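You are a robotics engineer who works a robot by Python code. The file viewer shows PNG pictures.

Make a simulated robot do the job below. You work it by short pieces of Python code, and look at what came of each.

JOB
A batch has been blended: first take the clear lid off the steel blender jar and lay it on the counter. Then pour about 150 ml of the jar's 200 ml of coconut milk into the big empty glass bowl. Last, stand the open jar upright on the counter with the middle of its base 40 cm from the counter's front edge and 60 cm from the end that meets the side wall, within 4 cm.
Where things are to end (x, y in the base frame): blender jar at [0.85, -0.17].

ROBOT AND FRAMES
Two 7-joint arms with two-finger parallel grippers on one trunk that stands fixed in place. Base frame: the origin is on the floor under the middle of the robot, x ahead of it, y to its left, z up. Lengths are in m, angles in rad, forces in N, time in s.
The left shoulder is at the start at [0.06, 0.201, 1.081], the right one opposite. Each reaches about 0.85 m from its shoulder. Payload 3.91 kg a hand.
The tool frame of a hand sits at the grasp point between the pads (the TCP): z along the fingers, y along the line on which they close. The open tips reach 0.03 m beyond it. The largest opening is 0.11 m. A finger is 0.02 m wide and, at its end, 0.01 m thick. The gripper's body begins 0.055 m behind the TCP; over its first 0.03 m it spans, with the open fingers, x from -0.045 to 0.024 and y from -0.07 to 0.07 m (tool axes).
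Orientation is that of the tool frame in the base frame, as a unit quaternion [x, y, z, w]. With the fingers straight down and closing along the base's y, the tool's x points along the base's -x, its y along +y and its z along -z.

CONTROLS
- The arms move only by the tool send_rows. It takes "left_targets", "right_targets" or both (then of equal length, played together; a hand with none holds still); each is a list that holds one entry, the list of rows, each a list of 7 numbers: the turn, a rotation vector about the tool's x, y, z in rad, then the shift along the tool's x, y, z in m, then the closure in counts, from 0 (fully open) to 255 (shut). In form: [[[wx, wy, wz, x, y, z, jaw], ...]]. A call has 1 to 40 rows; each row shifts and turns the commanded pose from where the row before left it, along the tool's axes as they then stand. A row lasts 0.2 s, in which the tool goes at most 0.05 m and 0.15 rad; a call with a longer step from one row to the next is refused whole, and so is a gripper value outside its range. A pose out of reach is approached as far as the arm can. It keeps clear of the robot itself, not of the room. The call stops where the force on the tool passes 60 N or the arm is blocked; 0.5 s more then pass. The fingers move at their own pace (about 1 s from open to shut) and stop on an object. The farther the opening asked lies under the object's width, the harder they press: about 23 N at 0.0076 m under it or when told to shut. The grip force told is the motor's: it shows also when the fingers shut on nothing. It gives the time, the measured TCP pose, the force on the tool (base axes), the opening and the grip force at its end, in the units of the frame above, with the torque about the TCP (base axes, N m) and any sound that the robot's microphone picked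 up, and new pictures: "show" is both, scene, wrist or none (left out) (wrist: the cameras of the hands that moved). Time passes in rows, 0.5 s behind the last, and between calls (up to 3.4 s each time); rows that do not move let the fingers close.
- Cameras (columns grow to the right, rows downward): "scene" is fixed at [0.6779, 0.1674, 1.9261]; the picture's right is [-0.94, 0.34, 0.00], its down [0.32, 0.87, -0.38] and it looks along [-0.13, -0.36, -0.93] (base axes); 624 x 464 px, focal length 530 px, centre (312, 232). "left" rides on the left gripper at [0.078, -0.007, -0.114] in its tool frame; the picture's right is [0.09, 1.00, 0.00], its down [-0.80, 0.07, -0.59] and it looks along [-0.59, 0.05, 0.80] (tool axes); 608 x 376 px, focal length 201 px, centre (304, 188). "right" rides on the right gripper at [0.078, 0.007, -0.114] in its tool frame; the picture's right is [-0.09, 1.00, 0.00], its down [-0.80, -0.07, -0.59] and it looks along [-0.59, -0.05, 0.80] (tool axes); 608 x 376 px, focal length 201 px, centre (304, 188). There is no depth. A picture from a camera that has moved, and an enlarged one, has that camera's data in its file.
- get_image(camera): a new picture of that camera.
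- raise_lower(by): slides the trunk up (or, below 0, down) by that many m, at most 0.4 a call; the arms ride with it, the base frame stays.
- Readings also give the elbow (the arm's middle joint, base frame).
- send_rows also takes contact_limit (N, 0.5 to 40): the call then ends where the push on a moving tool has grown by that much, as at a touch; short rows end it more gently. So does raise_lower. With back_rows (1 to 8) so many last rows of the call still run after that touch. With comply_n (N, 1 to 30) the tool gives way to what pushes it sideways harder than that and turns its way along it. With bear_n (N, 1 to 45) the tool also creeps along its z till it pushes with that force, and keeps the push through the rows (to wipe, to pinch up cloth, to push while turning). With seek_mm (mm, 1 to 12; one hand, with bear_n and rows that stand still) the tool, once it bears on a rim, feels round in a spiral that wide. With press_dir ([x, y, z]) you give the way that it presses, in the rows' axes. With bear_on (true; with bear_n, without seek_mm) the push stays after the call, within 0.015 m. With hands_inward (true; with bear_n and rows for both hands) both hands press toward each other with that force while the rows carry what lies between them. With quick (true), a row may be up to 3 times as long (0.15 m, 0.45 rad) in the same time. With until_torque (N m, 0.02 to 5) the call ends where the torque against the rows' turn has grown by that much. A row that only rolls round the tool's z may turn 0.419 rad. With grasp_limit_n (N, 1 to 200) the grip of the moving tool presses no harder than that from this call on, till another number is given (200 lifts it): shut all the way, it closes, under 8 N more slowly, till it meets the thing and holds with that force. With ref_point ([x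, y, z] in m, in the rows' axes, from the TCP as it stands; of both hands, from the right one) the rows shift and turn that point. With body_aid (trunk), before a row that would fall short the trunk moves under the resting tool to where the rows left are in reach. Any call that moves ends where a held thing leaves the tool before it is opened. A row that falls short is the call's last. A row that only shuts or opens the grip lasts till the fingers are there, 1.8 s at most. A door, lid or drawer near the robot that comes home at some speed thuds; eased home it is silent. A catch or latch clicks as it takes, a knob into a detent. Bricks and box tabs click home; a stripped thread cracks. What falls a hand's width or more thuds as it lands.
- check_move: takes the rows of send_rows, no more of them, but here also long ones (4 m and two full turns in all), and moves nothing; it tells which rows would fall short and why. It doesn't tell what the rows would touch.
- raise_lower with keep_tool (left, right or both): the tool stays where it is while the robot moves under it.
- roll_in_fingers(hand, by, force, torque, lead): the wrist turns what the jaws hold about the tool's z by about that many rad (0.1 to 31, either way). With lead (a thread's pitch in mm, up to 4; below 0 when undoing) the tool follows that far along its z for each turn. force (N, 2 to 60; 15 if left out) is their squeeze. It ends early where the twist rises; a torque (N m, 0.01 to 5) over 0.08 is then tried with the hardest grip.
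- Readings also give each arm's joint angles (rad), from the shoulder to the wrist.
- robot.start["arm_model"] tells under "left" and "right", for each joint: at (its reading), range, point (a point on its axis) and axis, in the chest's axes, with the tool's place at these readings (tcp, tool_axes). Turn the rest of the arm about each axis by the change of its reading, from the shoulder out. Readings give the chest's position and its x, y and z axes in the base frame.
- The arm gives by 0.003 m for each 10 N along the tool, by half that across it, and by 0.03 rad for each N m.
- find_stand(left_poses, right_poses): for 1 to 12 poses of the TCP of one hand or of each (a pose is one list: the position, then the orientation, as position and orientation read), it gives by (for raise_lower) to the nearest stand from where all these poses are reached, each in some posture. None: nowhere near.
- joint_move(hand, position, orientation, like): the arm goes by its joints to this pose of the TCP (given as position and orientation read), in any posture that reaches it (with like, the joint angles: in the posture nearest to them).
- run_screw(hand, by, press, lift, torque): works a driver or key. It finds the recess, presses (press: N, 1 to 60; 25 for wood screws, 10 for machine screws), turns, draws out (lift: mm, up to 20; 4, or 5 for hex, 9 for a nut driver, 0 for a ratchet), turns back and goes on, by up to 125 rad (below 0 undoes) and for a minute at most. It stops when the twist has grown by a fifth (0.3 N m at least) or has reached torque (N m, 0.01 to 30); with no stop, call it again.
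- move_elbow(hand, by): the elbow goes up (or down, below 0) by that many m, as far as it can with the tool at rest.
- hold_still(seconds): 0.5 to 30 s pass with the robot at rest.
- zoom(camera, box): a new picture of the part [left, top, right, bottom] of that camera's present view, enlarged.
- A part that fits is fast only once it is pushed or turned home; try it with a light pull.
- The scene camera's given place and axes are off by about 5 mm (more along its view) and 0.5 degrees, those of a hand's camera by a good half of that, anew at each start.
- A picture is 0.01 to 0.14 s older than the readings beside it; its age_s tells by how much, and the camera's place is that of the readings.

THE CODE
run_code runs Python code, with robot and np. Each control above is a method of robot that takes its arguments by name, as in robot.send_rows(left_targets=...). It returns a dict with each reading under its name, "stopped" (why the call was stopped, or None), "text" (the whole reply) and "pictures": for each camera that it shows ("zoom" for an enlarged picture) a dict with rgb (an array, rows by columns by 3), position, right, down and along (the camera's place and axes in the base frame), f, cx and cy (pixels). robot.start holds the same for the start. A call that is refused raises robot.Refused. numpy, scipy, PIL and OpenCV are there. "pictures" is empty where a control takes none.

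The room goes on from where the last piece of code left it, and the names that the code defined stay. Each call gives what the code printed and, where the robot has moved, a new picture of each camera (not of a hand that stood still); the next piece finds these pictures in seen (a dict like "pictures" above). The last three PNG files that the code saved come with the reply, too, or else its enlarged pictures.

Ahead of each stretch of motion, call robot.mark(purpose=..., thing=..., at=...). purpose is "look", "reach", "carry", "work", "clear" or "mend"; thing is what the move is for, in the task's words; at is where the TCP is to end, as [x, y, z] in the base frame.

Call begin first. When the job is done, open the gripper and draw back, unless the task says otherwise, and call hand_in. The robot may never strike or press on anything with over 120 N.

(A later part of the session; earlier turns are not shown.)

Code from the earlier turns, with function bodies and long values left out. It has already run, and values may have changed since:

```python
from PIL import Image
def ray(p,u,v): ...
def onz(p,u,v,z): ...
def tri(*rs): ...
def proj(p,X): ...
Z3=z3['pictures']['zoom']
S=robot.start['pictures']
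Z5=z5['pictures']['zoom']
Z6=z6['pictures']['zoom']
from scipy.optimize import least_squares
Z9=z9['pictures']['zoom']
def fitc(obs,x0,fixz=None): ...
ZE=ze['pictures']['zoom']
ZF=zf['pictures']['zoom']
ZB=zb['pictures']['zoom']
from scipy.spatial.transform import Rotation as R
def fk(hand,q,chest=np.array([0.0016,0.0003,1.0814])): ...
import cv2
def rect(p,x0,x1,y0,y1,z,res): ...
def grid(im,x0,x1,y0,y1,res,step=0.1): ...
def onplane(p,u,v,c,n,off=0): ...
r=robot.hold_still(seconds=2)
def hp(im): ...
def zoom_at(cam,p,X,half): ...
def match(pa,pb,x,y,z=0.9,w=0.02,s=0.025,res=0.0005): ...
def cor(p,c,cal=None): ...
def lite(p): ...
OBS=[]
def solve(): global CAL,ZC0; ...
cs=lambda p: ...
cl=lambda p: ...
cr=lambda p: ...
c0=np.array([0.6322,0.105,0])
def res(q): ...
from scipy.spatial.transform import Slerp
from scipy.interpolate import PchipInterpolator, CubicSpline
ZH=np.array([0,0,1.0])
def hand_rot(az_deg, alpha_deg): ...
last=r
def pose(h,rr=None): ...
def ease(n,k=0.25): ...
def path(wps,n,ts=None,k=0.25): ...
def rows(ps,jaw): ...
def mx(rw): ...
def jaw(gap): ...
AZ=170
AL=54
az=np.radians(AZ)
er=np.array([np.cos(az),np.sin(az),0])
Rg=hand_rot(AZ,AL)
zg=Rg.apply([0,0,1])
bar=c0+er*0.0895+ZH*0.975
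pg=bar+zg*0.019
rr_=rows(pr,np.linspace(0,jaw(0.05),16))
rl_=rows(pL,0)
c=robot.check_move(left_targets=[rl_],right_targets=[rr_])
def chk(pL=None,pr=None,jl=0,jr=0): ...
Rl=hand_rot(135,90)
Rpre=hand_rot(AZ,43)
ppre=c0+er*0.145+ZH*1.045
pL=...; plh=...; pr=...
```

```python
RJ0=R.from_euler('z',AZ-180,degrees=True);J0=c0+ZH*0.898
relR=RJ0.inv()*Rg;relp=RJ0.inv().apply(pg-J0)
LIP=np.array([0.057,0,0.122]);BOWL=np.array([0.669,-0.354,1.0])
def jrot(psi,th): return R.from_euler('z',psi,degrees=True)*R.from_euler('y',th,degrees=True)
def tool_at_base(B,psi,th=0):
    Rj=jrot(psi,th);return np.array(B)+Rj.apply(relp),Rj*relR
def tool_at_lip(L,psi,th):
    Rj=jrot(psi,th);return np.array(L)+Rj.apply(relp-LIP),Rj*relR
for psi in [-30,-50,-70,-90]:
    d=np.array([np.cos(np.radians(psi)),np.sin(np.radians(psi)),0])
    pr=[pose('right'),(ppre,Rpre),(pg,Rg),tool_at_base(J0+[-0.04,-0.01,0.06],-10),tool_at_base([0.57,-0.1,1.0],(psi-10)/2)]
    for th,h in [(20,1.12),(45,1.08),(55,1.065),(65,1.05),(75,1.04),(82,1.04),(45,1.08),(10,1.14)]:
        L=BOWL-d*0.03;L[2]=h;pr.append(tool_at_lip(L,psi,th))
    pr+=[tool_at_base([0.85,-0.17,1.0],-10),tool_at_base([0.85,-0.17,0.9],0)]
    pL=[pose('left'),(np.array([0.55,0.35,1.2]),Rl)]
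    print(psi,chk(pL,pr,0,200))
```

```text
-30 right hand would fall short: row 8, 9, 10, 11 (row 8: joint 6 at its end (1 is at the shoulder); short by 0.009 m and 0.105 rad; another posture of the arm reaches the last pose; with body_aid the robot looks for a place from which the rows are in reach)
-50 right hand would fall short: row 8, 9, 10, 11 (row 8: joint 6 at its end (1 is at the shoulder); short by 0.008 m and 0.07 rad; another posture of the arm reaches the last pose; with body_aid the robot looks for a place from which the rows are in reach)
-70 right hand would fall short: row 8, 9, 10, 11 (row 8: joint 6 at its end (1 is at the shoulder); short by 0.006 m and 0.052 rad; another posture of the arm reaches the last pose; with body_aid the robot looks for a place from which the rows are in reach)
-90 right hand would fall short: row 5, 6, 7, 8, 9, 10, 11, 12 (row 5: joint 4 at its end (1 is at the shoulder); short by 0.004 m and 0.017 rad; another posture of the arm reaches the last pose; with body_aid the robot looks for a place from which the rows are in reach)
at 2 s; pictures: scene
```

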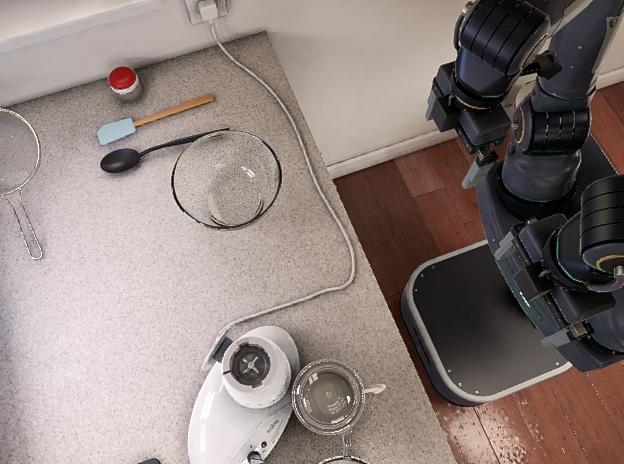

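```python
import re
def setgrip(al,zc,rtip=0.053):
    global relR,relp,Rg,pg
    Rg=hand_rot(AZ,al);zg=Rg.apply([0,0,1]);a=np.radians(al)
    s=(0.0895-0.01*np.sin(a)-rtip)/np.cos(a)
    pg=c0+er*0.0895+ZH*zc+zg*(s-0.03)
    relR=RJ0.inv()*Rg;relp=RJ0.inv().apply(pg-J0)
def jrot2(psi,beta,th):
    return R.from_euler('z',psi+beta,degrees=True)*R.from_euler('y',th,degrees=True)*R.from_euler('z',-beta,degrees=True)
def tool_lip(L,psi,beta,th):
    Rj=jrot2(psi,beta,th);lp=R.from_euler('z',beta,degrees=True).apply(LIP)
    return np.array(L)+Rj.apply(relp-lp),Rj*relR
def test(al,beta,psi,dz,off=0.035):
    setgrip(al,0.985)
    d=np.array([np.cos(np.radians(psi+beta)),np.sin(np.radians(psi+beta)),0])
    pr=[pose('right'),(pg,Rg),tool_at_base([0.57,-0.1,1.0],(psi-10)/2)]
    for th,h in [(20,1.12),(55,1.065),(70,1.045),(82,1.04)]:
        L=BOWL-d*0.025+np.array([-0.02,0.005,0]);L[2]=h;pr.append(tool_lip(L,psi,beta,th))
    pr=[pr[0]]+[(p-ZH*dz,q) for p,q in pr[1:]]
    t=chk([pose('left'),(np.array([0.55,0.4,1.2]),Rl)],pr,0,200)
    m=re.search(r'right hand would fall short: row ([\d, ]+) \(row \d+: ([^;(]*)',t)
    return 'ok' if not m else m.group(1).replace(' ','')+':'+m.group(2)[:7]
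for al in [20,32,42,54]:
    for beta in [-60,-35,0,35,60]:
        print(al,beta,[ (psi,test(al,beta,psi,0.0)) for psi in [-60,-35,-10,15,40]])
```

```text
20 -60 [(-60, 'ok'), (-35, 'ok'), (-10, 'ok'), (15, 'ok'), (40, 'ok')]
20 -35 [(-60, 'ok'), (-35, 'ok'), (-10, 'ok'), (15, 'ok'), (40, '5,6:joint 5')]
20 0 [(-60, '6:joint 6'), (-35, '6:joint 6'), (-10, 'ok'), (15, '3,6:joint 5'), (40, '6:joint 5')]
20 35 [(-60, '6:joint 6'), (-35, 'ok'), (-10, 'ok'), (15, 'ok'), (40, 'ok')]
20 60 [(-60, 'ok'), (-35, 'ok'), (-10, 'ok'), (15, 'ok'), (40, 'ok')]
32 -60 [(-60, 'ok'), (-35, 'ok'), (-10, 'ok'), (15, 'ok'), (40, '6:joint 5')]
32 -35 [(-60, 'ok'), (-35, 'ok'), (-10, 'ok'), (15, '6:joint 6'), (40, '5,6:joint 6')]
32 0 [(-60, '6:joint 6'), (-35, '6:joint 6'), (-10, '6:joint 6'), (15, '6:joint 5'), (40, '6:joint 5')]
32 35 [(-60, '5,6:joint 6'), (-35, '6:joint 6'), (-10, 'ok'), (15, 'ok'), (40, 'ok')]
32 60 [(-60, 'ok'), (-35, 'ok'), (-10, 'ok'), (15, 'ok'), (40, 'ok')]
42 -60 [(-60, 'ok'), (-35, 'ok'), (-10, 'ok'), (15, 'ok'), (40, '5,6:joint 6')]
42 -35 [(-60, 'ok'), (-35, 'ok'), (-10, 'ok'), (15, '5,6:joint 6'), (40, '4,5,6:joint 6')]
42 0 [(-60, '5,6:joint 6'), (-35, '5,6:joint 6'), (-10, '5,6:joint 6'), (15, '5,6:joint 6'), (40, '5,6:joint 6')]
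42 35 [(-60, '5,6:joint 6'), (-35, '6:joint 6'), (-10, 'ok'), (15, 'ok'), (40, 'ok')]
42 60 [(-60, '6:joint 6'), (-35, 'ok'), (-10, 'ok'), (15, 'ok'), (40, 'ok')]
54 -60 [(-60, 'ok'), (-35, 'ok'), (-10, 'ok'), (15, 'ok'), (40, '4,5,6:joint 6')]
54 -35 [(-60, 'ok'), (-35, 'ok'), (-10, '6:joint 6'), (15, '5,6:joint 6'), (40, '4,5,6:joint 6')]
54 0 [(-60, '5,6:joint 6'), (-35, '5,6:joint 6'), (-10, '5,6:joint 6'), (15, '5,6:joint 6'), (40, '5,6:joint 6')]
54 35 [(-60, '4,5,6:joint 6'), (-35, '5,6:joint 6'), (-10, 'ok'), (15, 'ok'), (40, 'ok')]
54 60 [(-60, '5,6:joint 6'), (-35, 'ok'), (-10, 'ok'), (15, 'ok'), (40, 'ok')]
at 2 s; pictures: scene
```

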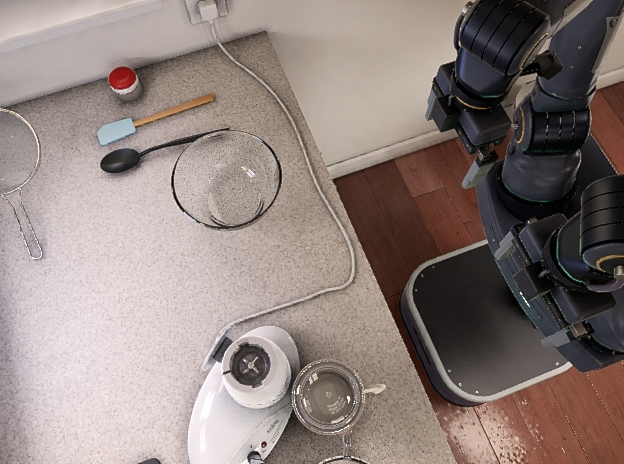

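```python
CMD={h:pose(h) for h in ['left','right']}
def go(pL=None,pr=None,jl=None,jr=None,**kw):
    global last
    if pL is not None and pr is not None:
        n=max(len(pL),len(pr));pL=pL+[pL[-1]]*(n-len(pL));pr=pr+[pr[-1]]*(n-len(pr))
    if pL is not None: kw['left_targets']=[rows(pL,jl)]
    if pr is not None: kw['right_targets']=[rows(pr,jr)]
    last=robot.send_rows(**kw)
    for h,p in (('left',pL),('right',pr)):
        if p is not None:
            CMD[h]=p[-1] if not last['stopped'] else pose(h)
            a,b=pose(h);print(h,'err',(a-p[-1][0]).round(4),(b*p[-1][1].inv()).as_rotvec().round(3))
    print(last['text'])
    return last
plh=np.array([0.60,0.20,1.19])
robot.mark(purpose='reach',thing='blender jar handle and its clear lid',at=ppre.tolist())
pr=path([CMD['right'],(ppre,Rpre)],16);pL=path([CMD['left'],(plh,Rl)],13)
go(pL,pr,0,np.linspace(0,jaw(0.08),16));
```

```text
left err [-0.0012  0.003   0.0036] [0.008 0.003 0.004]
right err [-0.0008 -0.0009  0.0016] [-0.001  0.003  0.001]
time: 6.9
left_position: [0.5988, 0.203, 1.1936]
left_orientation: [0.381, 0.925, 0.003, -0.003]
left_force: [0.0, 0.8, -0.6]
left_ft_torque: [-0.03, -0.01, 0.01]
left_finger_gap: 0.11
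left_finger_force: 0.0
left_joint angles: [-0.253, 0.798, -0.157, 0.572, -0.25, 1.819, -0.7]
left_elbow: [0.2932, 0.2241, 1.3226]
right_position: [0.4886, 0.1293, 1.0466]
right_orientation: [0.079, 0.914, -0.035, 0.396]
right_force: [-0.3, -0.9, -1.5]
right_ft_torque: [-0.01, 0.01, 0.02]
right_finger_gap: 0.0802
right_finger_force: 0.0
right_joint angles: [-1.407, 1.045, -0.759, 1.55, -0.497, 0.627, 1.421]
right_elbow: [0.1073, 0.0092, 1.3413]
left joints allow a turn about the tool's z of: [2.443, -3.84]
right joints allow a turn about the tool's z of: [2.269, -4.887]
trunk travel left (down, up): [-0.525, 0.065]
chest position: [0.0016, 0.0024, 1.0808]
chest axes: [[1.0, 0.0, -0.0019], [0.0, 1.0, -0.0009], [0.0019, 0.0009, 1.0]]
at 7 s; pictures: scene, right, left
```

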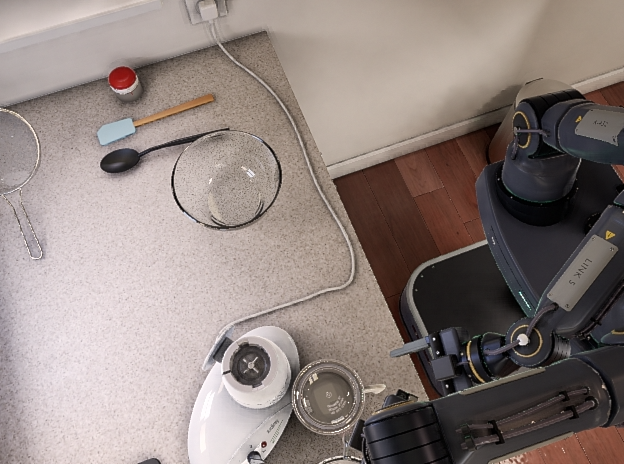

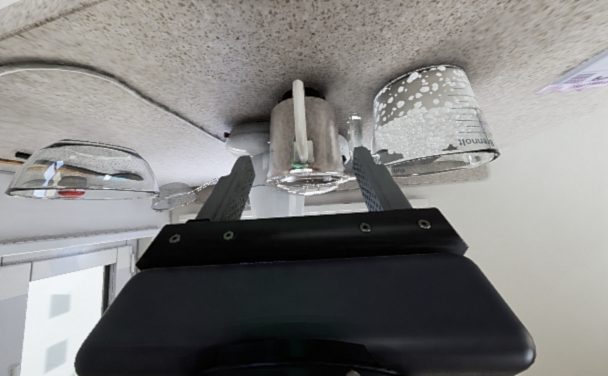

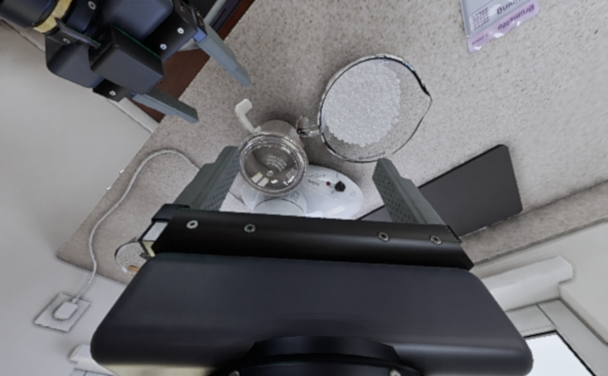

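```python
P1={k:dict(v) for k,v in seen.items()}
def zm(cam,box,name=None,flip=False):
    p=robot.zoom(camera=cam,box=box)['pictures']['zoom']
    if name:
        im=Image.fromarray(p['rgb']);im=im.resize((im.width*2,im.height*2),Image.LANCZOS)
        im.save(name)
    return p
RA=zm('right',[255,145,355,207],'ra.png')
RB=zm('right',[200,70,420,206],'rb.png')
LA=zm('left',[190,92,360,198],'la.png')
```

```text
at 7 s; pictures: ra.png, rb.png, la.png
```

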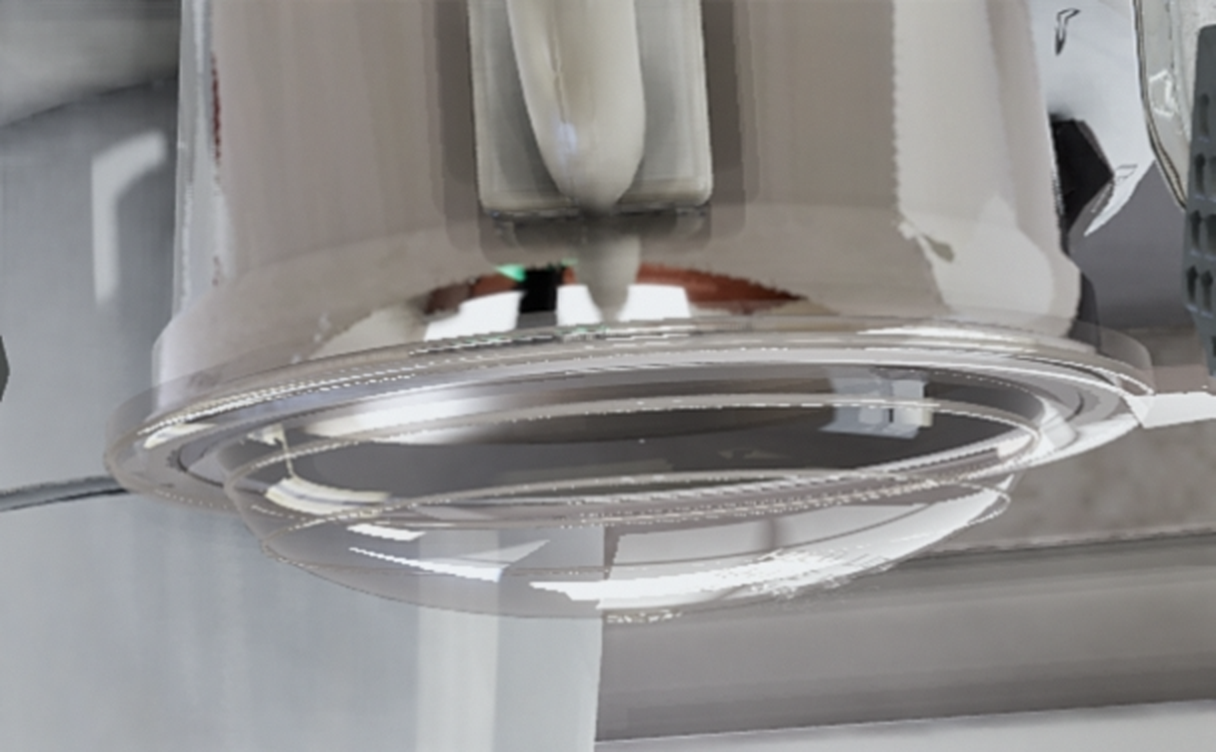

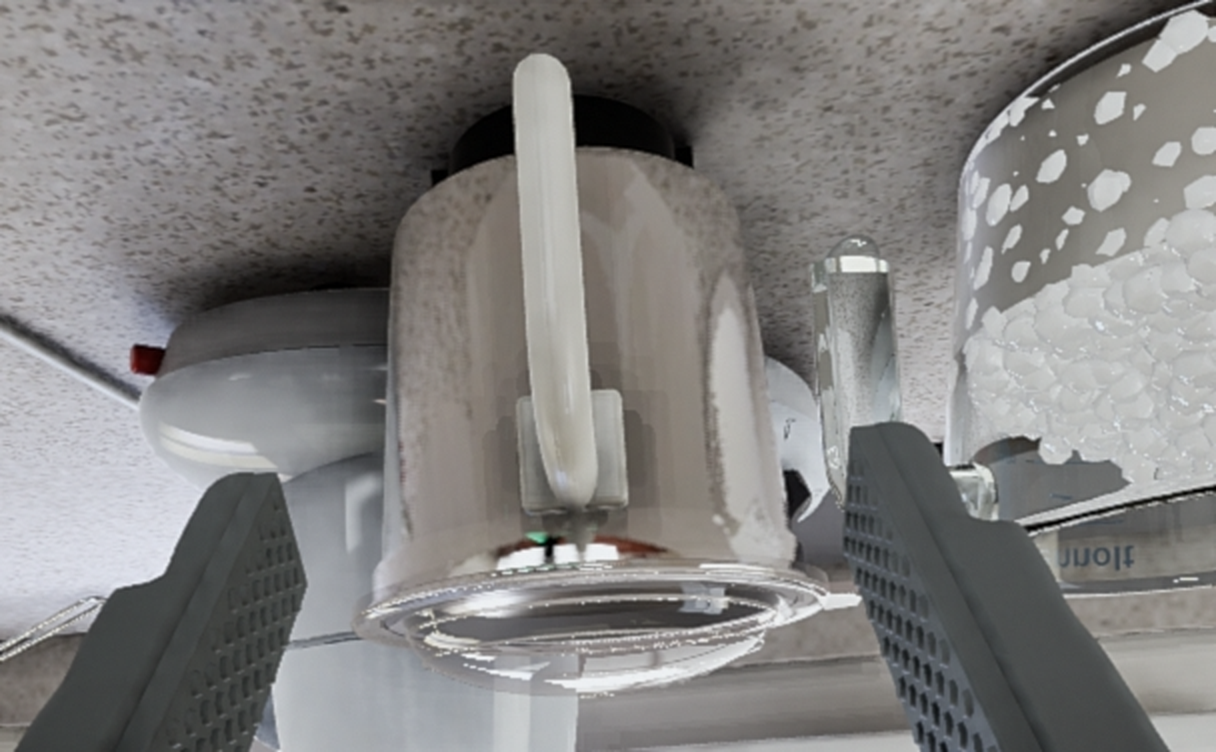

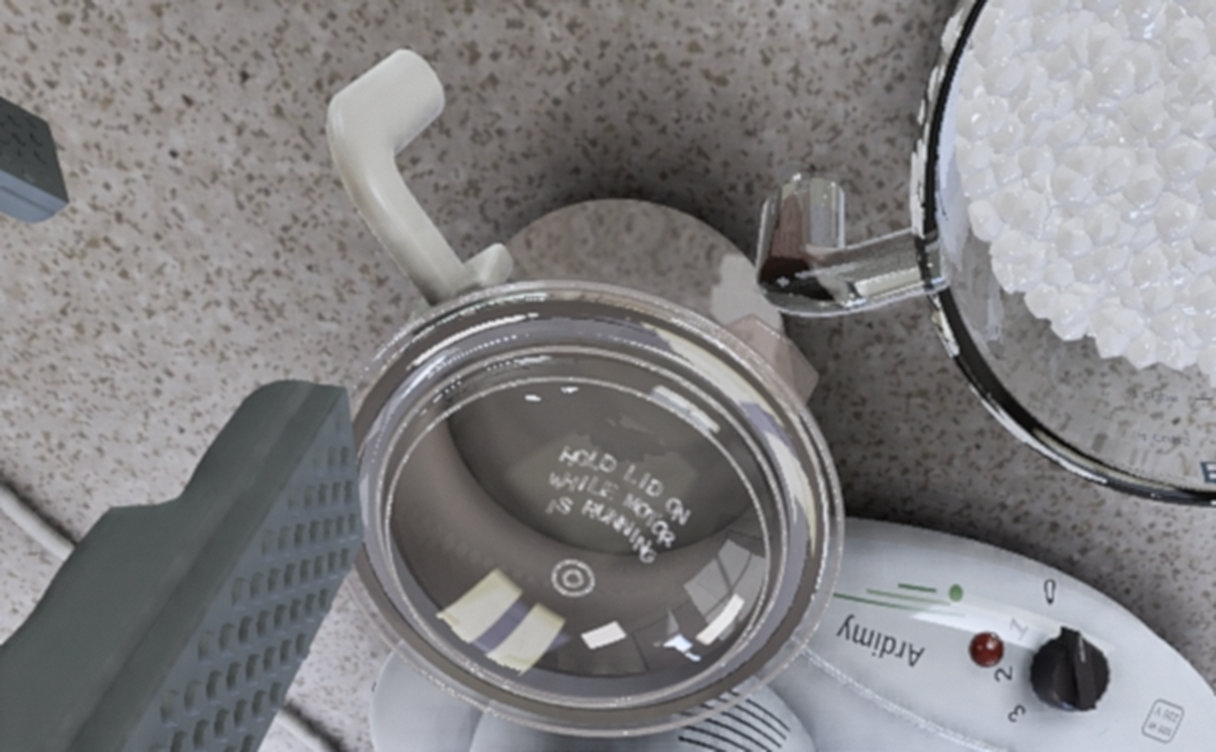

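```python
def match2(pa,ca,pb,cb,x,y,w=0.015):
    A=cor(pa,ca);B=cor(pb,cb)
    m,d=match(A,B,x,y,z=ZC0,w=w,s=0.008,res=0.00025)
    return m,d,((ca,lite(pa),proj(A,[x,y,ZC0])),(cb,lite(pb),proj(B,[x+d[0],y+d[1],ZC0])))
for (x,y) in [(0.49,0.05),(0.55,0.02),(0.56,0.18),(0.50,-0.02),(0.55,-0.05),(0.55,-0.15),(0.6,-0.2),(0.52,0.25),(0.50,0.35),(0.52,0.45),(0.48,0.18)]:
    for cam in ['left','right']:
        uv=proj(P1[cam],[x,y,0.9])
        if not(10<uv[0]<598 and 10<uv[1]<205): continue
        pc=zoom_at(cam,P1[cam],[x,y,0.9],50)
        for ca,pa in [('scene',Z9),('left',Z3),('right',Z5),('left',S['left']),('right',S['right'])]:
            u,v=proj(pa,[x,y,0.9])
            if not(20<u<pa['rgb'].shape[1]-20 and 20<v<pa['rgb'].shape[0]-20): continue
            m,d,ob=match2(pa,ca,pc,cam,x,y)
            if m>0.55: print(x,y,cam,ca,round(m,2),d.round(4));OBS.append(ob)
PTS=[[('scene',lite(Z6),(243.5,230)),('left',lite(ZF),(293.5,306)),('left',lite(LA),(286.3,289))]]
solve()
print('lid centre',tri(*[ray(cor(p,c),*uv) for c,p,uv in PTS[0]]))
Image.fromarray(np.zeros((8,8,3),np.uint8)).save('blank.png')
```

```text
0.49 0.05 left scene 0.96 [-0.0028 -0.0045]
0.49 0.05 left right 0.95 [-0.003  -0.0045]
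0.49 0.05 right scene 0.9 [ 0.0025 -0.0025]
0.49 0.05 right right 0.86 [ 0.0023 -0.0025]
0.55 0.02 left scene 0.97 [-0.0025 -0.0045]
0.55 0.02 left left 0.95 [-0.0028 -0.0048]
0.55 0.02 left right 0.95 [-0.0028 -0.0048]
0.55 0.02 right scene 0.94 [ 0.0038 -0.003 ]
0.55 0.02 right left 0.9 [ 0.0038 -0.0032]
0.55 0.02 right right 0.9 [ 0.0038 -0.003 ]
0.56 0.18 left scene 0.98 [-0.0025 -0.0038]
0.56 0.18 left left 0.94 [-0.0028 -0.0038]
0.56 0.18 left right 0.94 [-0.003  -0.0038]
0.56 0.18 right scene 0.95 [0.0035 0.0003]
0.56 0.18 right left 0.9 [0.0035 0.0003]
0.56 0.18 right right 0.91 [0.0032 0.0003]
0.5 -0.02 left scene 0.88 [-0.0028 -0.005 ]
0.5 -0.02 left right 0.86 [-0.003 -0.005]
0.5 -0.02 right scene 0.91 [ 0.0028 -0.004 ]
0.5 -0.02 right right 0.89 [ 0.0028 -0.004 ]
0.55 -0.05 left scene 0.98 [-0.0025 -0.005 ]
0.55 -0.05 left left 0.94 [-0.0025 -0.0052]
0.55 -0.05 left right 0.94 [-0.0025 -0.005 ]
0.55 -0.05 right scene 0.92 [ 0.004  -0.0045]
0.55 -0.05 right left 0.89 [ 0.0038 -0.0048]
0.55 -0.05 right right 0.89 [ 0.0038 -0.0045]
0.55 -0.15 left scene 0.96 [-0.0025 -0.0058]
0.55 -0.15 right scene 0.91 [ 0.0042 -0.0068]
0.52 0.25 left left 0.94 [-0.0028 -0.0035]
0.52 0.25 left right 0.94 [-0.003  -0.0035]
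{'scene': array([ 0.0004,  0.0019, -0.0042, -0.0016,  0.0022,  0.0105]), 'left': array([-0.0009, -0.0031, -0.0035,  0.002 , -0.0051, -0.0024]), 'right': array([-0.0002, -0.0012, -0.0041,  0.0064,  0.0062, -0.0026])} z 0.8995 +- 0.0012 cost 23.67765937917059
lid centre (array([0.62688802, 0.10458514, 1.04151277]), [np.float64(0.00013824822740650763), np.float64(0.0002774160534689052), np.float64(0.00029459807112400575)])
at 7 s; pictures: blank.png
```

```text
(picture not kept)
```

```python
c0=np.array([0.6269,0.1046,0])
def side(p,c,n,r0,r1,z0,z1,res,step=0.01):
    t=np.array([n[1],-n[0],0])
    rs=np.arange(r0,r1,res);zs=np.arange(z1,z0,-res)
    Zz,Rr=np.meshgrid(zs,rs,indexing='ij')
    P=c+Rr.reshape(-1,1)*t+Zz.reshape(-1,1)*ZH
    uv=proj(p,P).reshape(Zz.shape+(2,)).astype(np.float32)
    im=cv2.remap(np.ascontiguousarray(p['rgb']),uv[...,0]-0.5,uv[...,1]-0.5,cv2.INTER_CUBIC)
    for z in np.arange(np.ceil(z0/step)*step,z1,step):
        for rr in np.arange(np.ceil(r0/step)*step,r1,step):
            cv2.drawMarker(im,(int((rr-r0)/res),int((z1-z)/res)),(255,0,0),cv2.MARKER_CROSS,5)
        cv2.putText(im,'%.2f'%z,(0,int((z1-z)/res)),0,0.4,(255,255,0))
    for rr in np.arange(np.ceil(r0/step)*step,r1,step): cv2.putText(im,'%d'%round(rr*1000),(int((rr-r0)/res),12),0,0.4,(255,255,0))
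    return im
n=c0-cr(RA)['position'];n[2]=0;n/=np.linalg.norm(n)
Image.fromarray(side(cr(RA),c0,n,-0.07,0.07,0.99,1.055,0.00011)).save('s1.png')
Image.fromarray(side(cr(RB),c0,n,-0.09,0.09,0.87,1.055,0.0002)).save('s2.png')
print('handle end',tri(ray(cr(RB),271,35),ray(cl(LA),210,42),ray(cl(ZB),367,66),ray(cs(ZE),290,270)))
print('cam',cr(RA)['position'])
```

```text
handle end (array([0.53812216, 0.12088275, 0.93354694]), [np.float64(0.0005118537357029373), np.float64(0.0012543625348063255), np.float64(0.0014723119544193318), np.float64(0.001360025365291631)])
cam [0.35219051 0.16154155 1.06655706]
at 7 s; pictures: s1.png, s2.png
```

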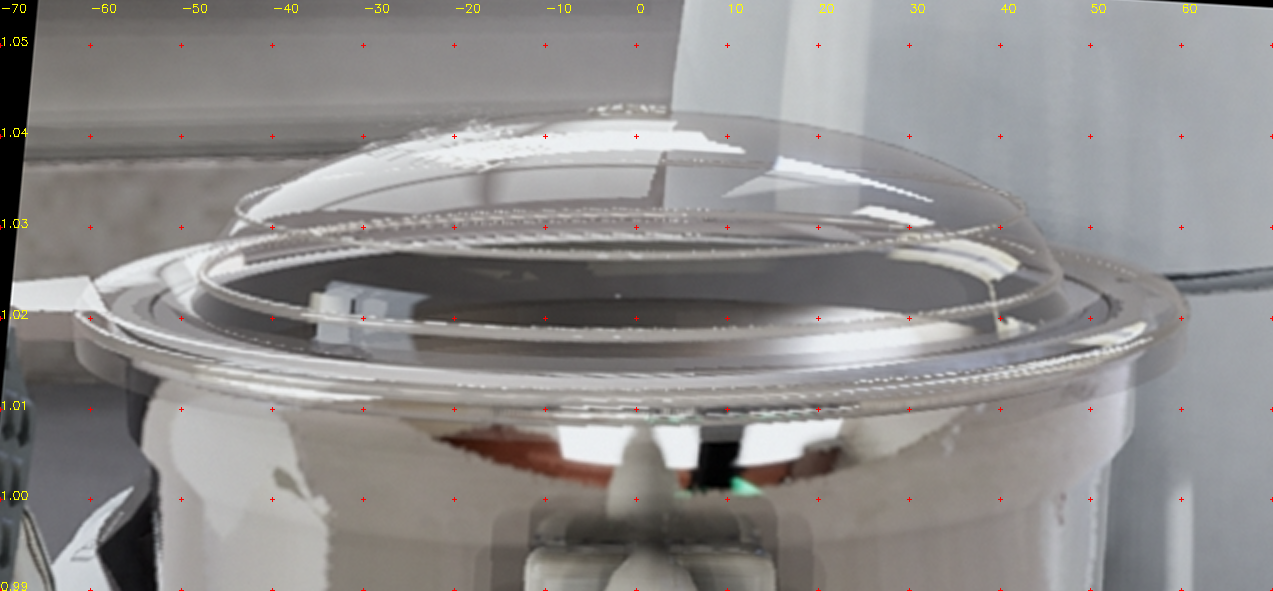

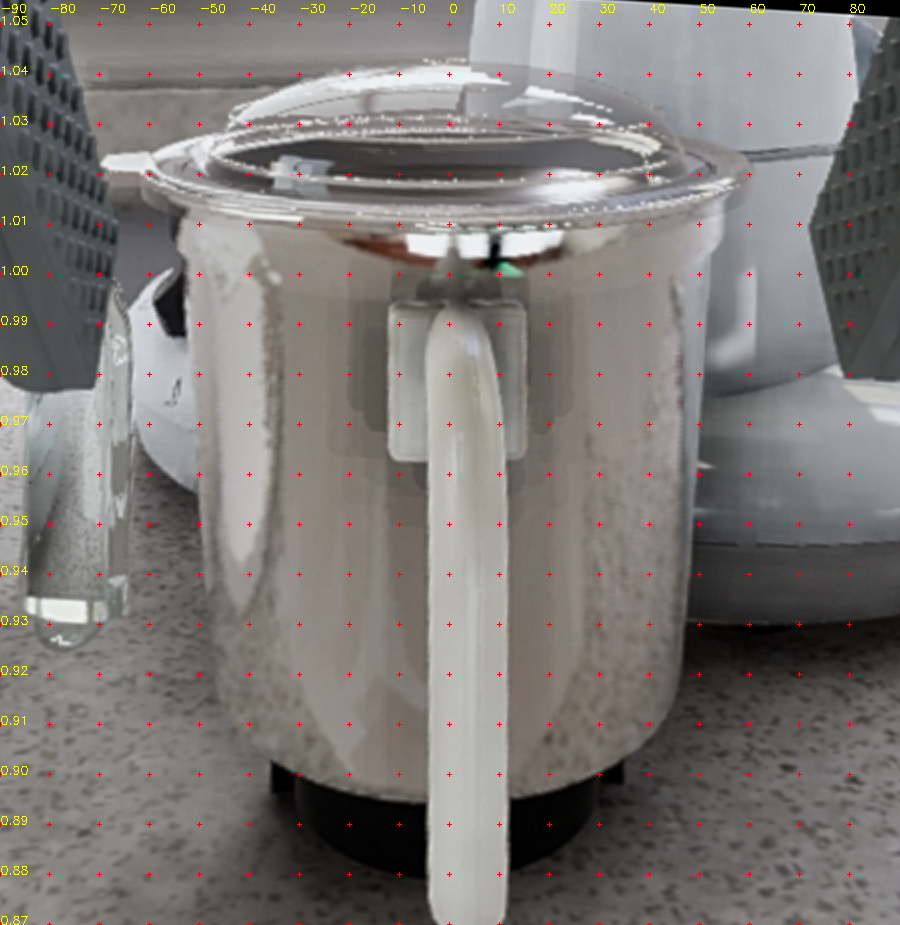

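```python
AZ=169.8;az=np.radians(AZ);er=np.array([np.cos(az),np.sin(az),0]);et=np.array([-er[1],er[0],0])
RJ0=R.from_euler('z',AZ-180,degrees=True);J0=c0+ZH*0.90
setgrip(52,0.976,rtip=0.0535);zg=Rg.apply([0,0,1]);print(pg,J0)
pr=path([CMD['right'],(pg-zg*0.045,Rg),(pg,Rg)],12,ts=[0,0.55,1],k=0.35)
pl1=c0+ZH*1.085
pL=path([CMD['left'],(c0+ZH*1.135+[-0.003,0.01,0],Rl),(pl1,Rl)],12,k=0.35)
jr=np.interp(np.arange(12),[0,5,11],[jaw(0.075),jaw(0.04),jaw(0.036)])
t=chk(pL,pr,0,jr);print(t)
if 'every row' in t:
    robot.mark(purpose='reach',thing='blender jar handle and its clear lid',at=pg.tolist())
    go(pL,pr,0,jr)
```

```text
[0.54831203 0.11874021 0.9636485 ] [0.6269 0.1046 0.9   ]
every row is in reach
left err [-0.0014  0.0012  0.001 ] [0.006 0.004 0.004]
right err [-0.0019 -0.0001  0.003 ] [-0.    -0.001  0.   ]
time: 9.5
left_position: [0.6255, 0.1058, 1.086]
left_orientation: [0.381, 0.925, 0.002, -0.003]
left_force: [-0.1, -0.6, 0.0]
left_ft_torque: [-0.01, -0.01, 0.0]
left_finger_gap: 0.11
left_finger_force: 0.1
left_joint angles: [-0.333, 0.951, -0.138, 0.719, -0.234, 1.564, -0.522]
left_elbow: [0.3222, 0.1815, 1.2917]
right_position: [0.5464, 0.1186, 0.9666]
right_orientation: [0.084, 0.942, -0.029, 0.325]
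right_force: [0.5, -0.3, -0.2]
right_ft_torque: [0.03, -0.01, -0.03]
right_finger_gap: 0.036
right_finger_force: 0.1
right_joint angles: [-1.122, 1.159, -0.616, 1.395, -0.422, 0.579, 1.283]
right_elbow: [0.1954, 0.0143, 1.3042]
left joints allow a turn about the tool's z of: [2.618, -2.443]
right joints allow a turn about the tool's z of: [2.269, -4.712]
trunk travel left (down, up): [-0.525, 0.065]
chest position: [0.0038, 0.0007, 1.0815]
chest axes: [[1.0, 0.0, -0.0025], [0.0, 1.0, -0.0008], [0.0025, 0.0008, 1.0]]
at 10 s; pictures: scene, right, left
```

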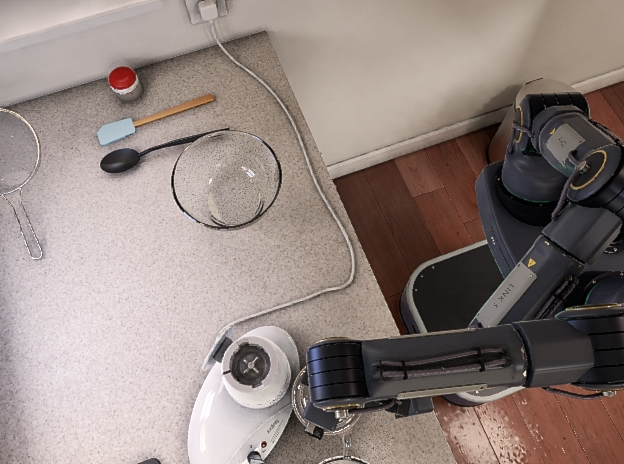

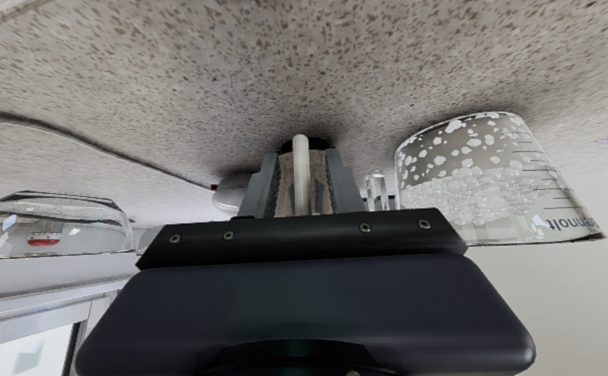

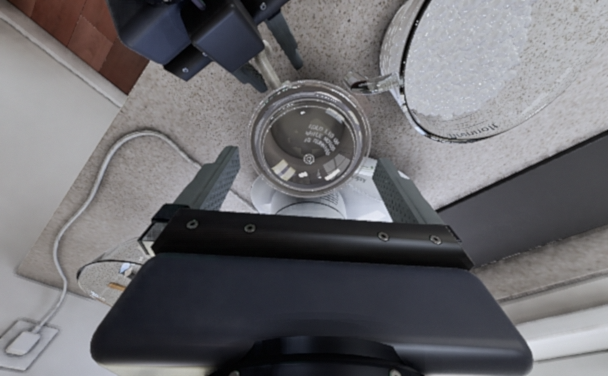

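```python
P2={k:dict(v) for k,v in seen.items()}
RC=zm('right',[230,125,380,218],'ra.png')
LB=zm('left',[205,20,365,119],'la.png')
LC=zm('left',[200,70,420,206],'lb.png')
```

```text
at 10 s; pictures: ra.png, la.png, lb.png
```

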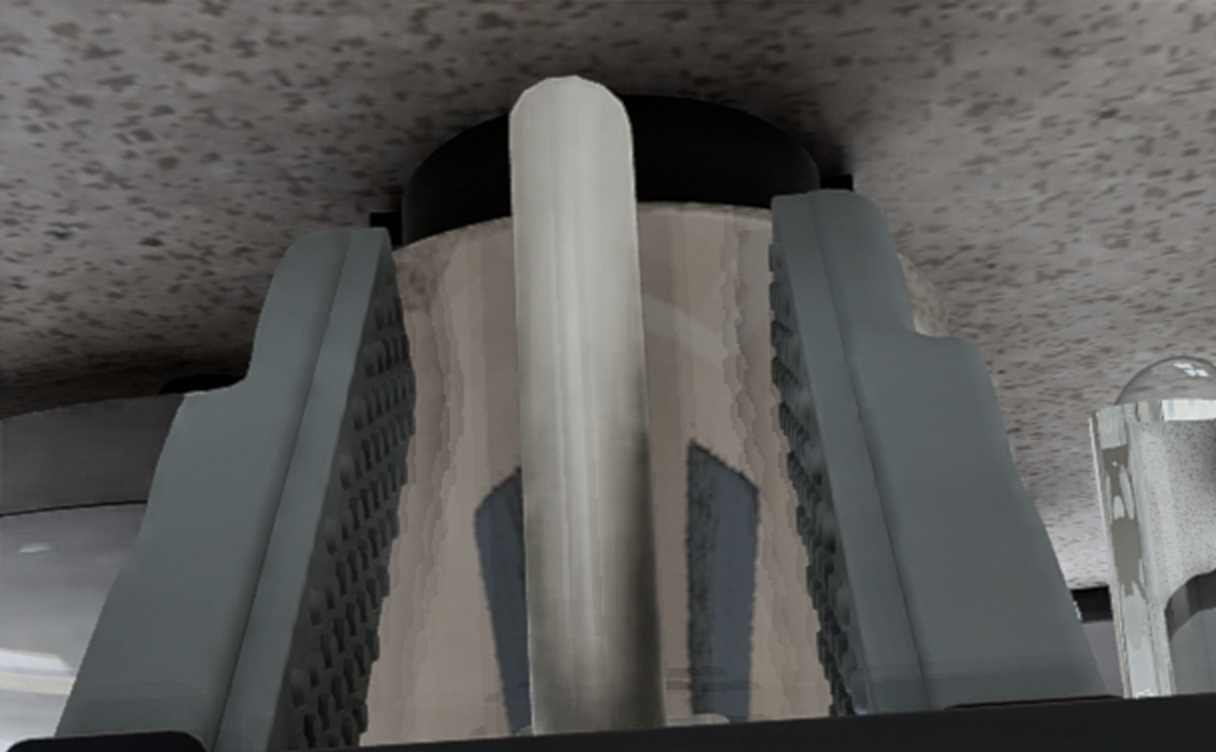

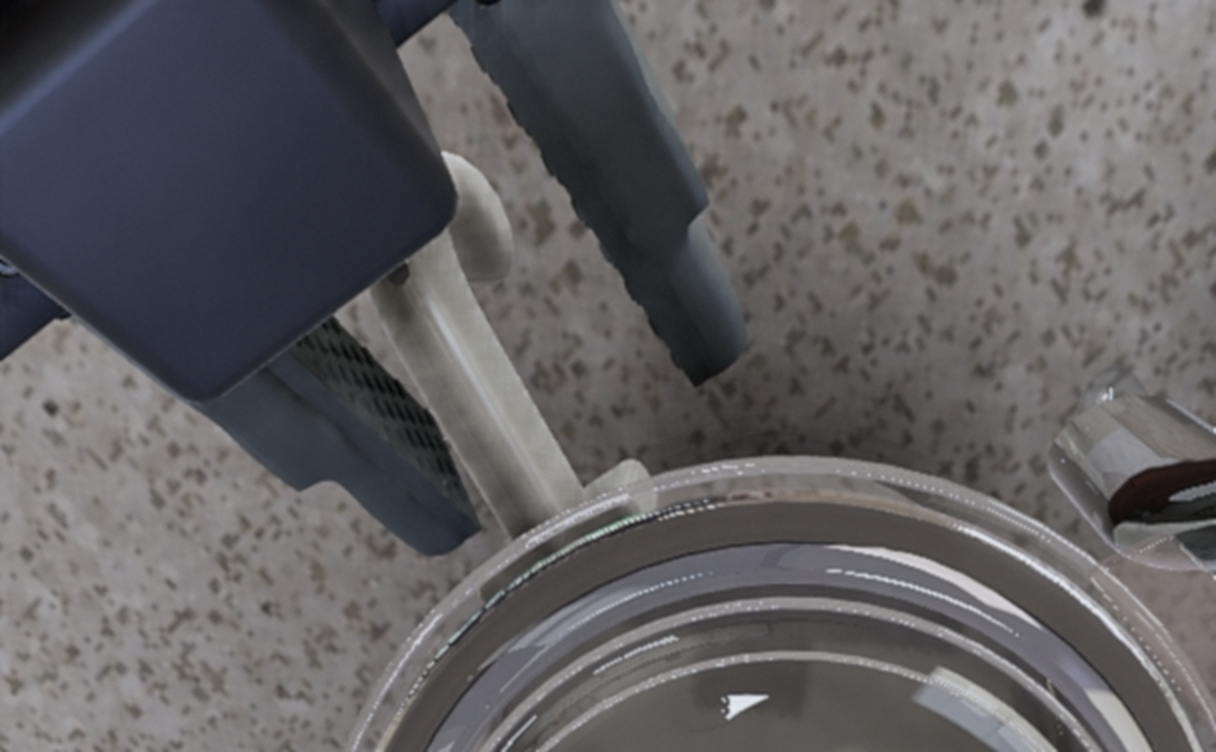

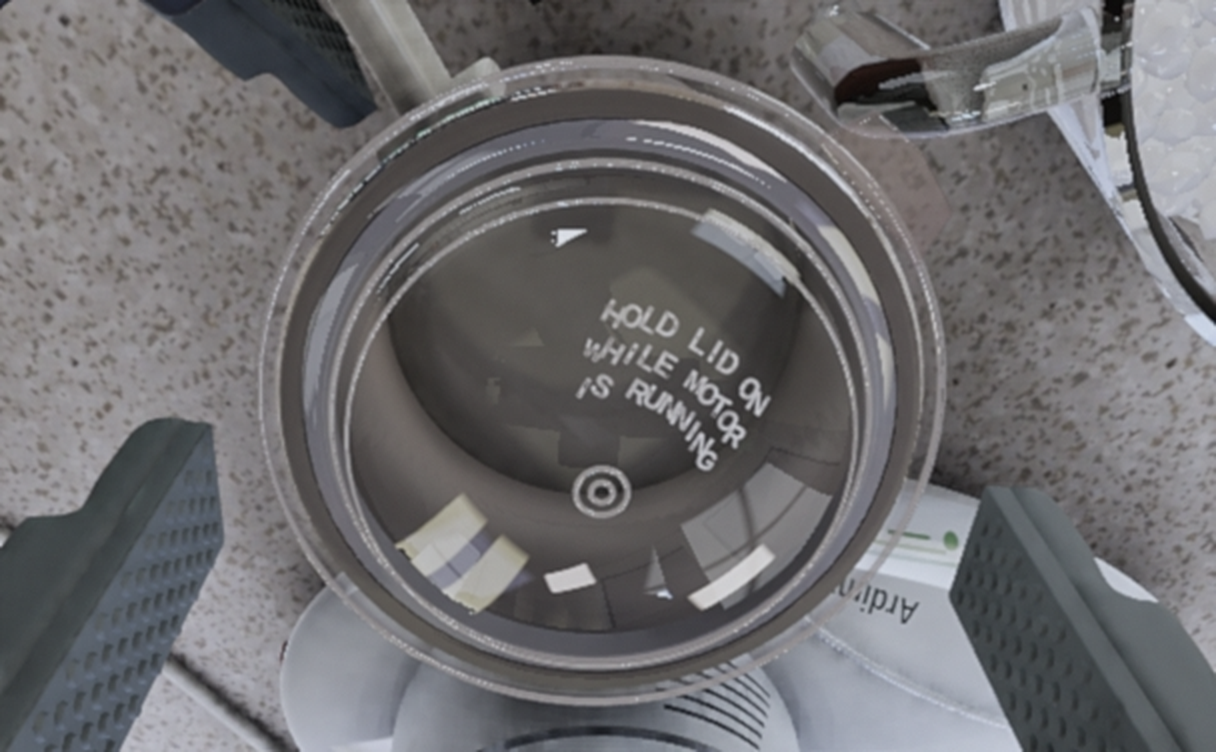

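```python
print('lid c',onz(cl(LC),300.5,245.5,1.042),tri(ray(cl(LC),300.5,245.5),ray(cl(LA),286.3,289),ray(cl(ZF),293.5,306)))
p,q=pose('right')
for s in (1,-1):
    X=p+q.apply([-0.01,s*0.018,0.03]);print(X,(X-c0)@er,proj(cl(LB),X)*2)
X=onz(cl(LB),697/2,385/2,0.949);print(X,(X-c0)@er,(X-c0)@et)
X=onz(cl(LB),481/2,528/2,0.949);print(X,(X-c0)@er,(X-c0)@et)
def ring(p,pts,c,x0):
    def res(q): return [np.hypot(*(onz(p,u/2,v/2,q[0])-c)[:2])-q[1] for u,v in pts]
    s=least_squares(res,x0);return s.x.round(4),s.fun.round(4)
mk=[(390,320),(420,415),(500,476),(600,492),(700,468),(775,380),(798,300)]
print('milk',ring(cl(LC),mk,c0,[0.95,0.045]))
print('flange',fitc([(cl(LC),[(u/2,v/2) for u,v in [(259,390),(300,215),(420,100),(600,56),(780,105),(900,230),(946,390),(890,570),(760,672),(600,708),(440,672),(310,555)]])],[0.62,0.1,1.02,0.06],fixz=1.020))
print('bead',fitc([(cl(LC),[(u/2,v/2) for u,v in [(331,410),(380,260),(470,185),(600,158),(730,192),(830,290),(872,420),(820,570),(720,645),(600,668),(470,640),(370,550)]])],[0.62,0.1,1.02,0.06],fixz=1.025))
# fingertip midpoint seen by left camera
p,q=pose('left')
for s in (1,-1):
    for xx in (0.01,-0.01): print(s,xx,proj(cl(LC),p+q.apply([xx,s*0.055,0.03]))*2)
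```

```text
lid c [0.62716065 0.10792441 1.042     ] (array([0.62752842, 0.10549457, 1.04072399]), [np.float64(0.001969006993769558), np.float64(0.0013324545906282267), np.float64(0.00072159018628094)])
[0.57554017 0.13164895 0.94914791] 0.05533807640538528 [679.15225882 416.28013333]
[0.56917    0.09621704 0.94914921] 0.05533311950522643 [476.91883969 549.7196041 ]
[0.57422393 0.1362509  0.949     ] 0.05744845244067816 -0.021822549025661064
[0.56744674 0.09885598 0.949     ] 0.057496464410776625 0.016181501916300675
milk (array([0.9524, 0.0468]), array([-0.0031, -0.0008, -0.0011, -0.001 ,  0.0021,  0.0017,  0.0022]))
flange (array([0.6288, 0.1071, 1.02  , 0.0608]), array([-0.0007,  0.0009,  0.001 ,  0.0003, -0.0004, -0.0013, -0.0005,
        0.0012,  0.0004,  0.    , -0.0001, -0.0009,  0.    ]))
bead (array([0.6282, 0.1072, 1.025 , 0.0473]), array([-0.0008,  0.0006,  0.0011,  0.0005, -0.0003, -0.0014, -0.0004,
        0.0008,  0.0007, -0.0002,  0.    , -0.0007,  0.    ]))
1 0.01 [961.55714089 503.49347521]
1 -0.01 [924.77199597 614.49608991]
-1 0.01 [209.17599196 444.53519351]
-1 -0.01 [223.35511482 563.16625565]
at 10 s; pictures: none, as the robot has not moved
```

```python
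p,q=pose('left')
tips=[((0.01,0.055),(985,488)),((-0.01,0.055),(951,597)),((0.01,-0.055),(212,423)),((-0.01,-0.055),(222,537))]
def res(k):
    P=cor(LC,'left',{'left':k});r=[]
    for (xx,yy),uv in tips: r+=list((proj(P,p+q.apply([xx,yy,0.03]))*2-uv)/4)
    return r+list(k[:3]/0.002)+list(k[3:]/0.004)
s=least_squares(res,np.zeros(6),x_scale=0.003);print(s.x.round(4),s.fun.round(1))
Pt=cor(LC,'left',{'left':s.x})
fl=[(u/2,v/2) for u,v in [(259,390),(300,215),(420,100),(600,56),(780,105),(900,230),(946,390),(890,570),(760,672),(600,708),(440,672),(310,555)]]
for zz in (1.018,1.02,1.022): print(fitc([(Pt,fl)],[0.62,0.1,1.02,0.06],fixz=zz)[0],onz(Pt,300.5,245.5,zz+0.022).round(4))
print('nominal',fitc([(LC,fl)],[0.62,0.1,1.02,0.06],fixz=1.02)[0],onz(LC,300.5,245.5,1.042).round(4))
print(p,CMD['left'][0])
```

```text
[-0.0032 -0.001   0.0014  0.0003 -0.0022 -0.0032] [ 0.3 -1.3 -1.2  0.3 -0.3 -0.7  0.7  1.7 -1.6 -0.5  0.7  0.1 -0.5 -0.8]
[0.6313 0.1028 1.018  0.0607] [0.6295 0.1036 1.04  ]
[0.6305 0.1034 1.02   0.06  ] [0.6286 0.1042 1.042 ]
[0.6298 0.1039 1.022  0.0593] [0.6278 0.1049 1.044 ]
nominal [0.6337 0.1058 1.02   0.0606] [0.6318 0.1065 1.042 ]
[0.6255 0.1058 1.086 ] [0.6269 0.1046 1.085 ]
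at 10 s; pictures: none, as the robot has not moved
```

```python
pg2=CMD['right'][0]-er*0.004-ZH*0.001
lc=np.array([0.6294,0.1044,0])
pr=path([CMD['right'],(pg2,Rg)],3);pr+=[pr[-1]]*4
pL=path([CMD['left'],(lc+ZH*1.059,Rl)],7)
robot.mark(purpose='reach',thing='blender jar handle and its clear lid',at=pg2.tolist())
go(pL,pr,jaw(0.105),[jaw(0.03),jaw(0.022),jaw(0.014),255,255,255,255]);
```

```text
left err [-0.0018  0.0021  0.0032] [ 0.    -0.004  0.004]
right err [-0.0017  0.0002  0.0036] [ 0.001 -0.001  0.003]
time: 11.5
left_position: [0.6276, 0.1065, 1.0622]
left_orientation: [0.381, 0.925, 0.001, 0.002]
left_force: [0.8, 0.4, -0.3]
left_ft_torque: [-0.03, 0.06, -0.02]
left_finger_gap: 0.1051
left_finger_force: 0.1
left_joint angles: [-0.319, 0.965, -0.136, 0.773, -0.232, 1.491, -0.518]
left_elbow: [0.3236, 0.185, 1.2918]
right_position: [0.5505, 0.1182, 0.9662]
right_orientation: [0.083, 0.942, -0.028, 0.325]
right_force: [-4.1, 1.7, 2.8]
right_ft_torque: [-0.19, -0.04, -0.02]
right_finger_gap: 0.0136
right_finger_force: 22.8
right_joint angles: [-1.112, 1.162, -0.614, 1.386, -0.422, 0.578, 1.276]
right_elbow: [0.1965, 0.0136, 1.3036]
left joints allow a turn about the tool's z of: [2.618, -1.92]
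right joints allow a turn about the tool's z of: [2.269, -4.712]
trunk travel left (down, up): [-0.525, 0.065]
chest position: [0.0033, 0.0008, 1.0815]
chest axes: [[1.0, 0.0, -0.0021], [0.0, 1.0, -0.0008], [0.0021, 0.0008, 1.0]]
at 11 s; pictures: scene, right, left
```

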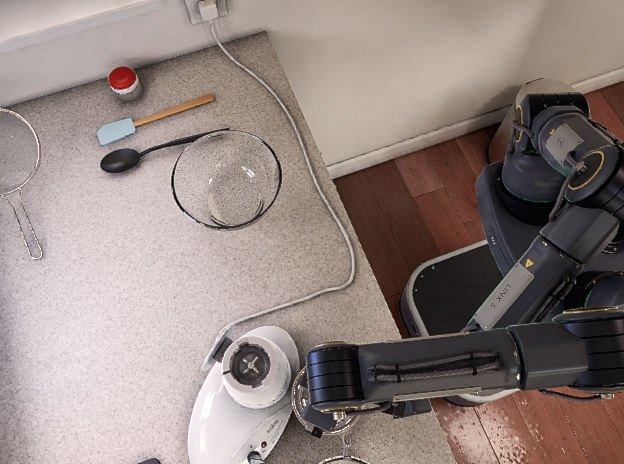

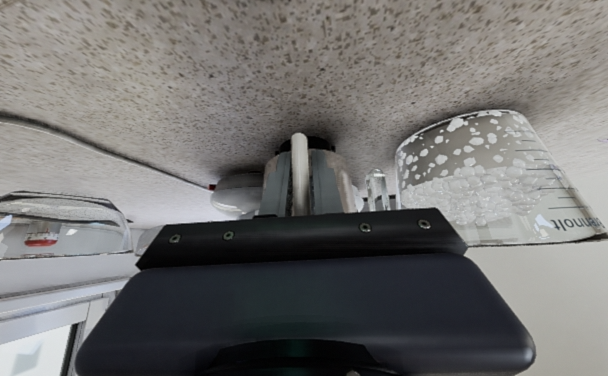

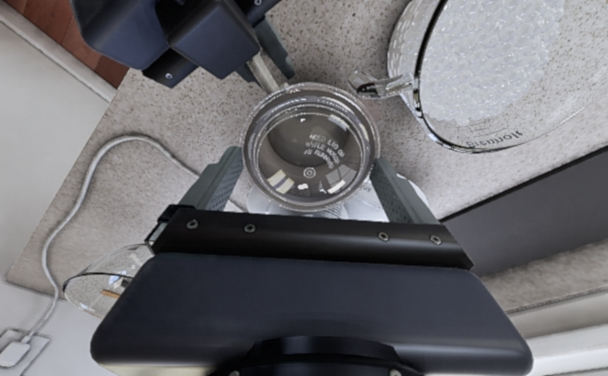

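```python
RD=zm('right',[230,125,380,218],'ra.png')
LD=zm('left',[195,75,425,217],'lb.png')
LE=zm('left',[205,20,365,119],'la.png')
```

```text
at 11 s; pictures: ra.png, lb.png, la.png
```

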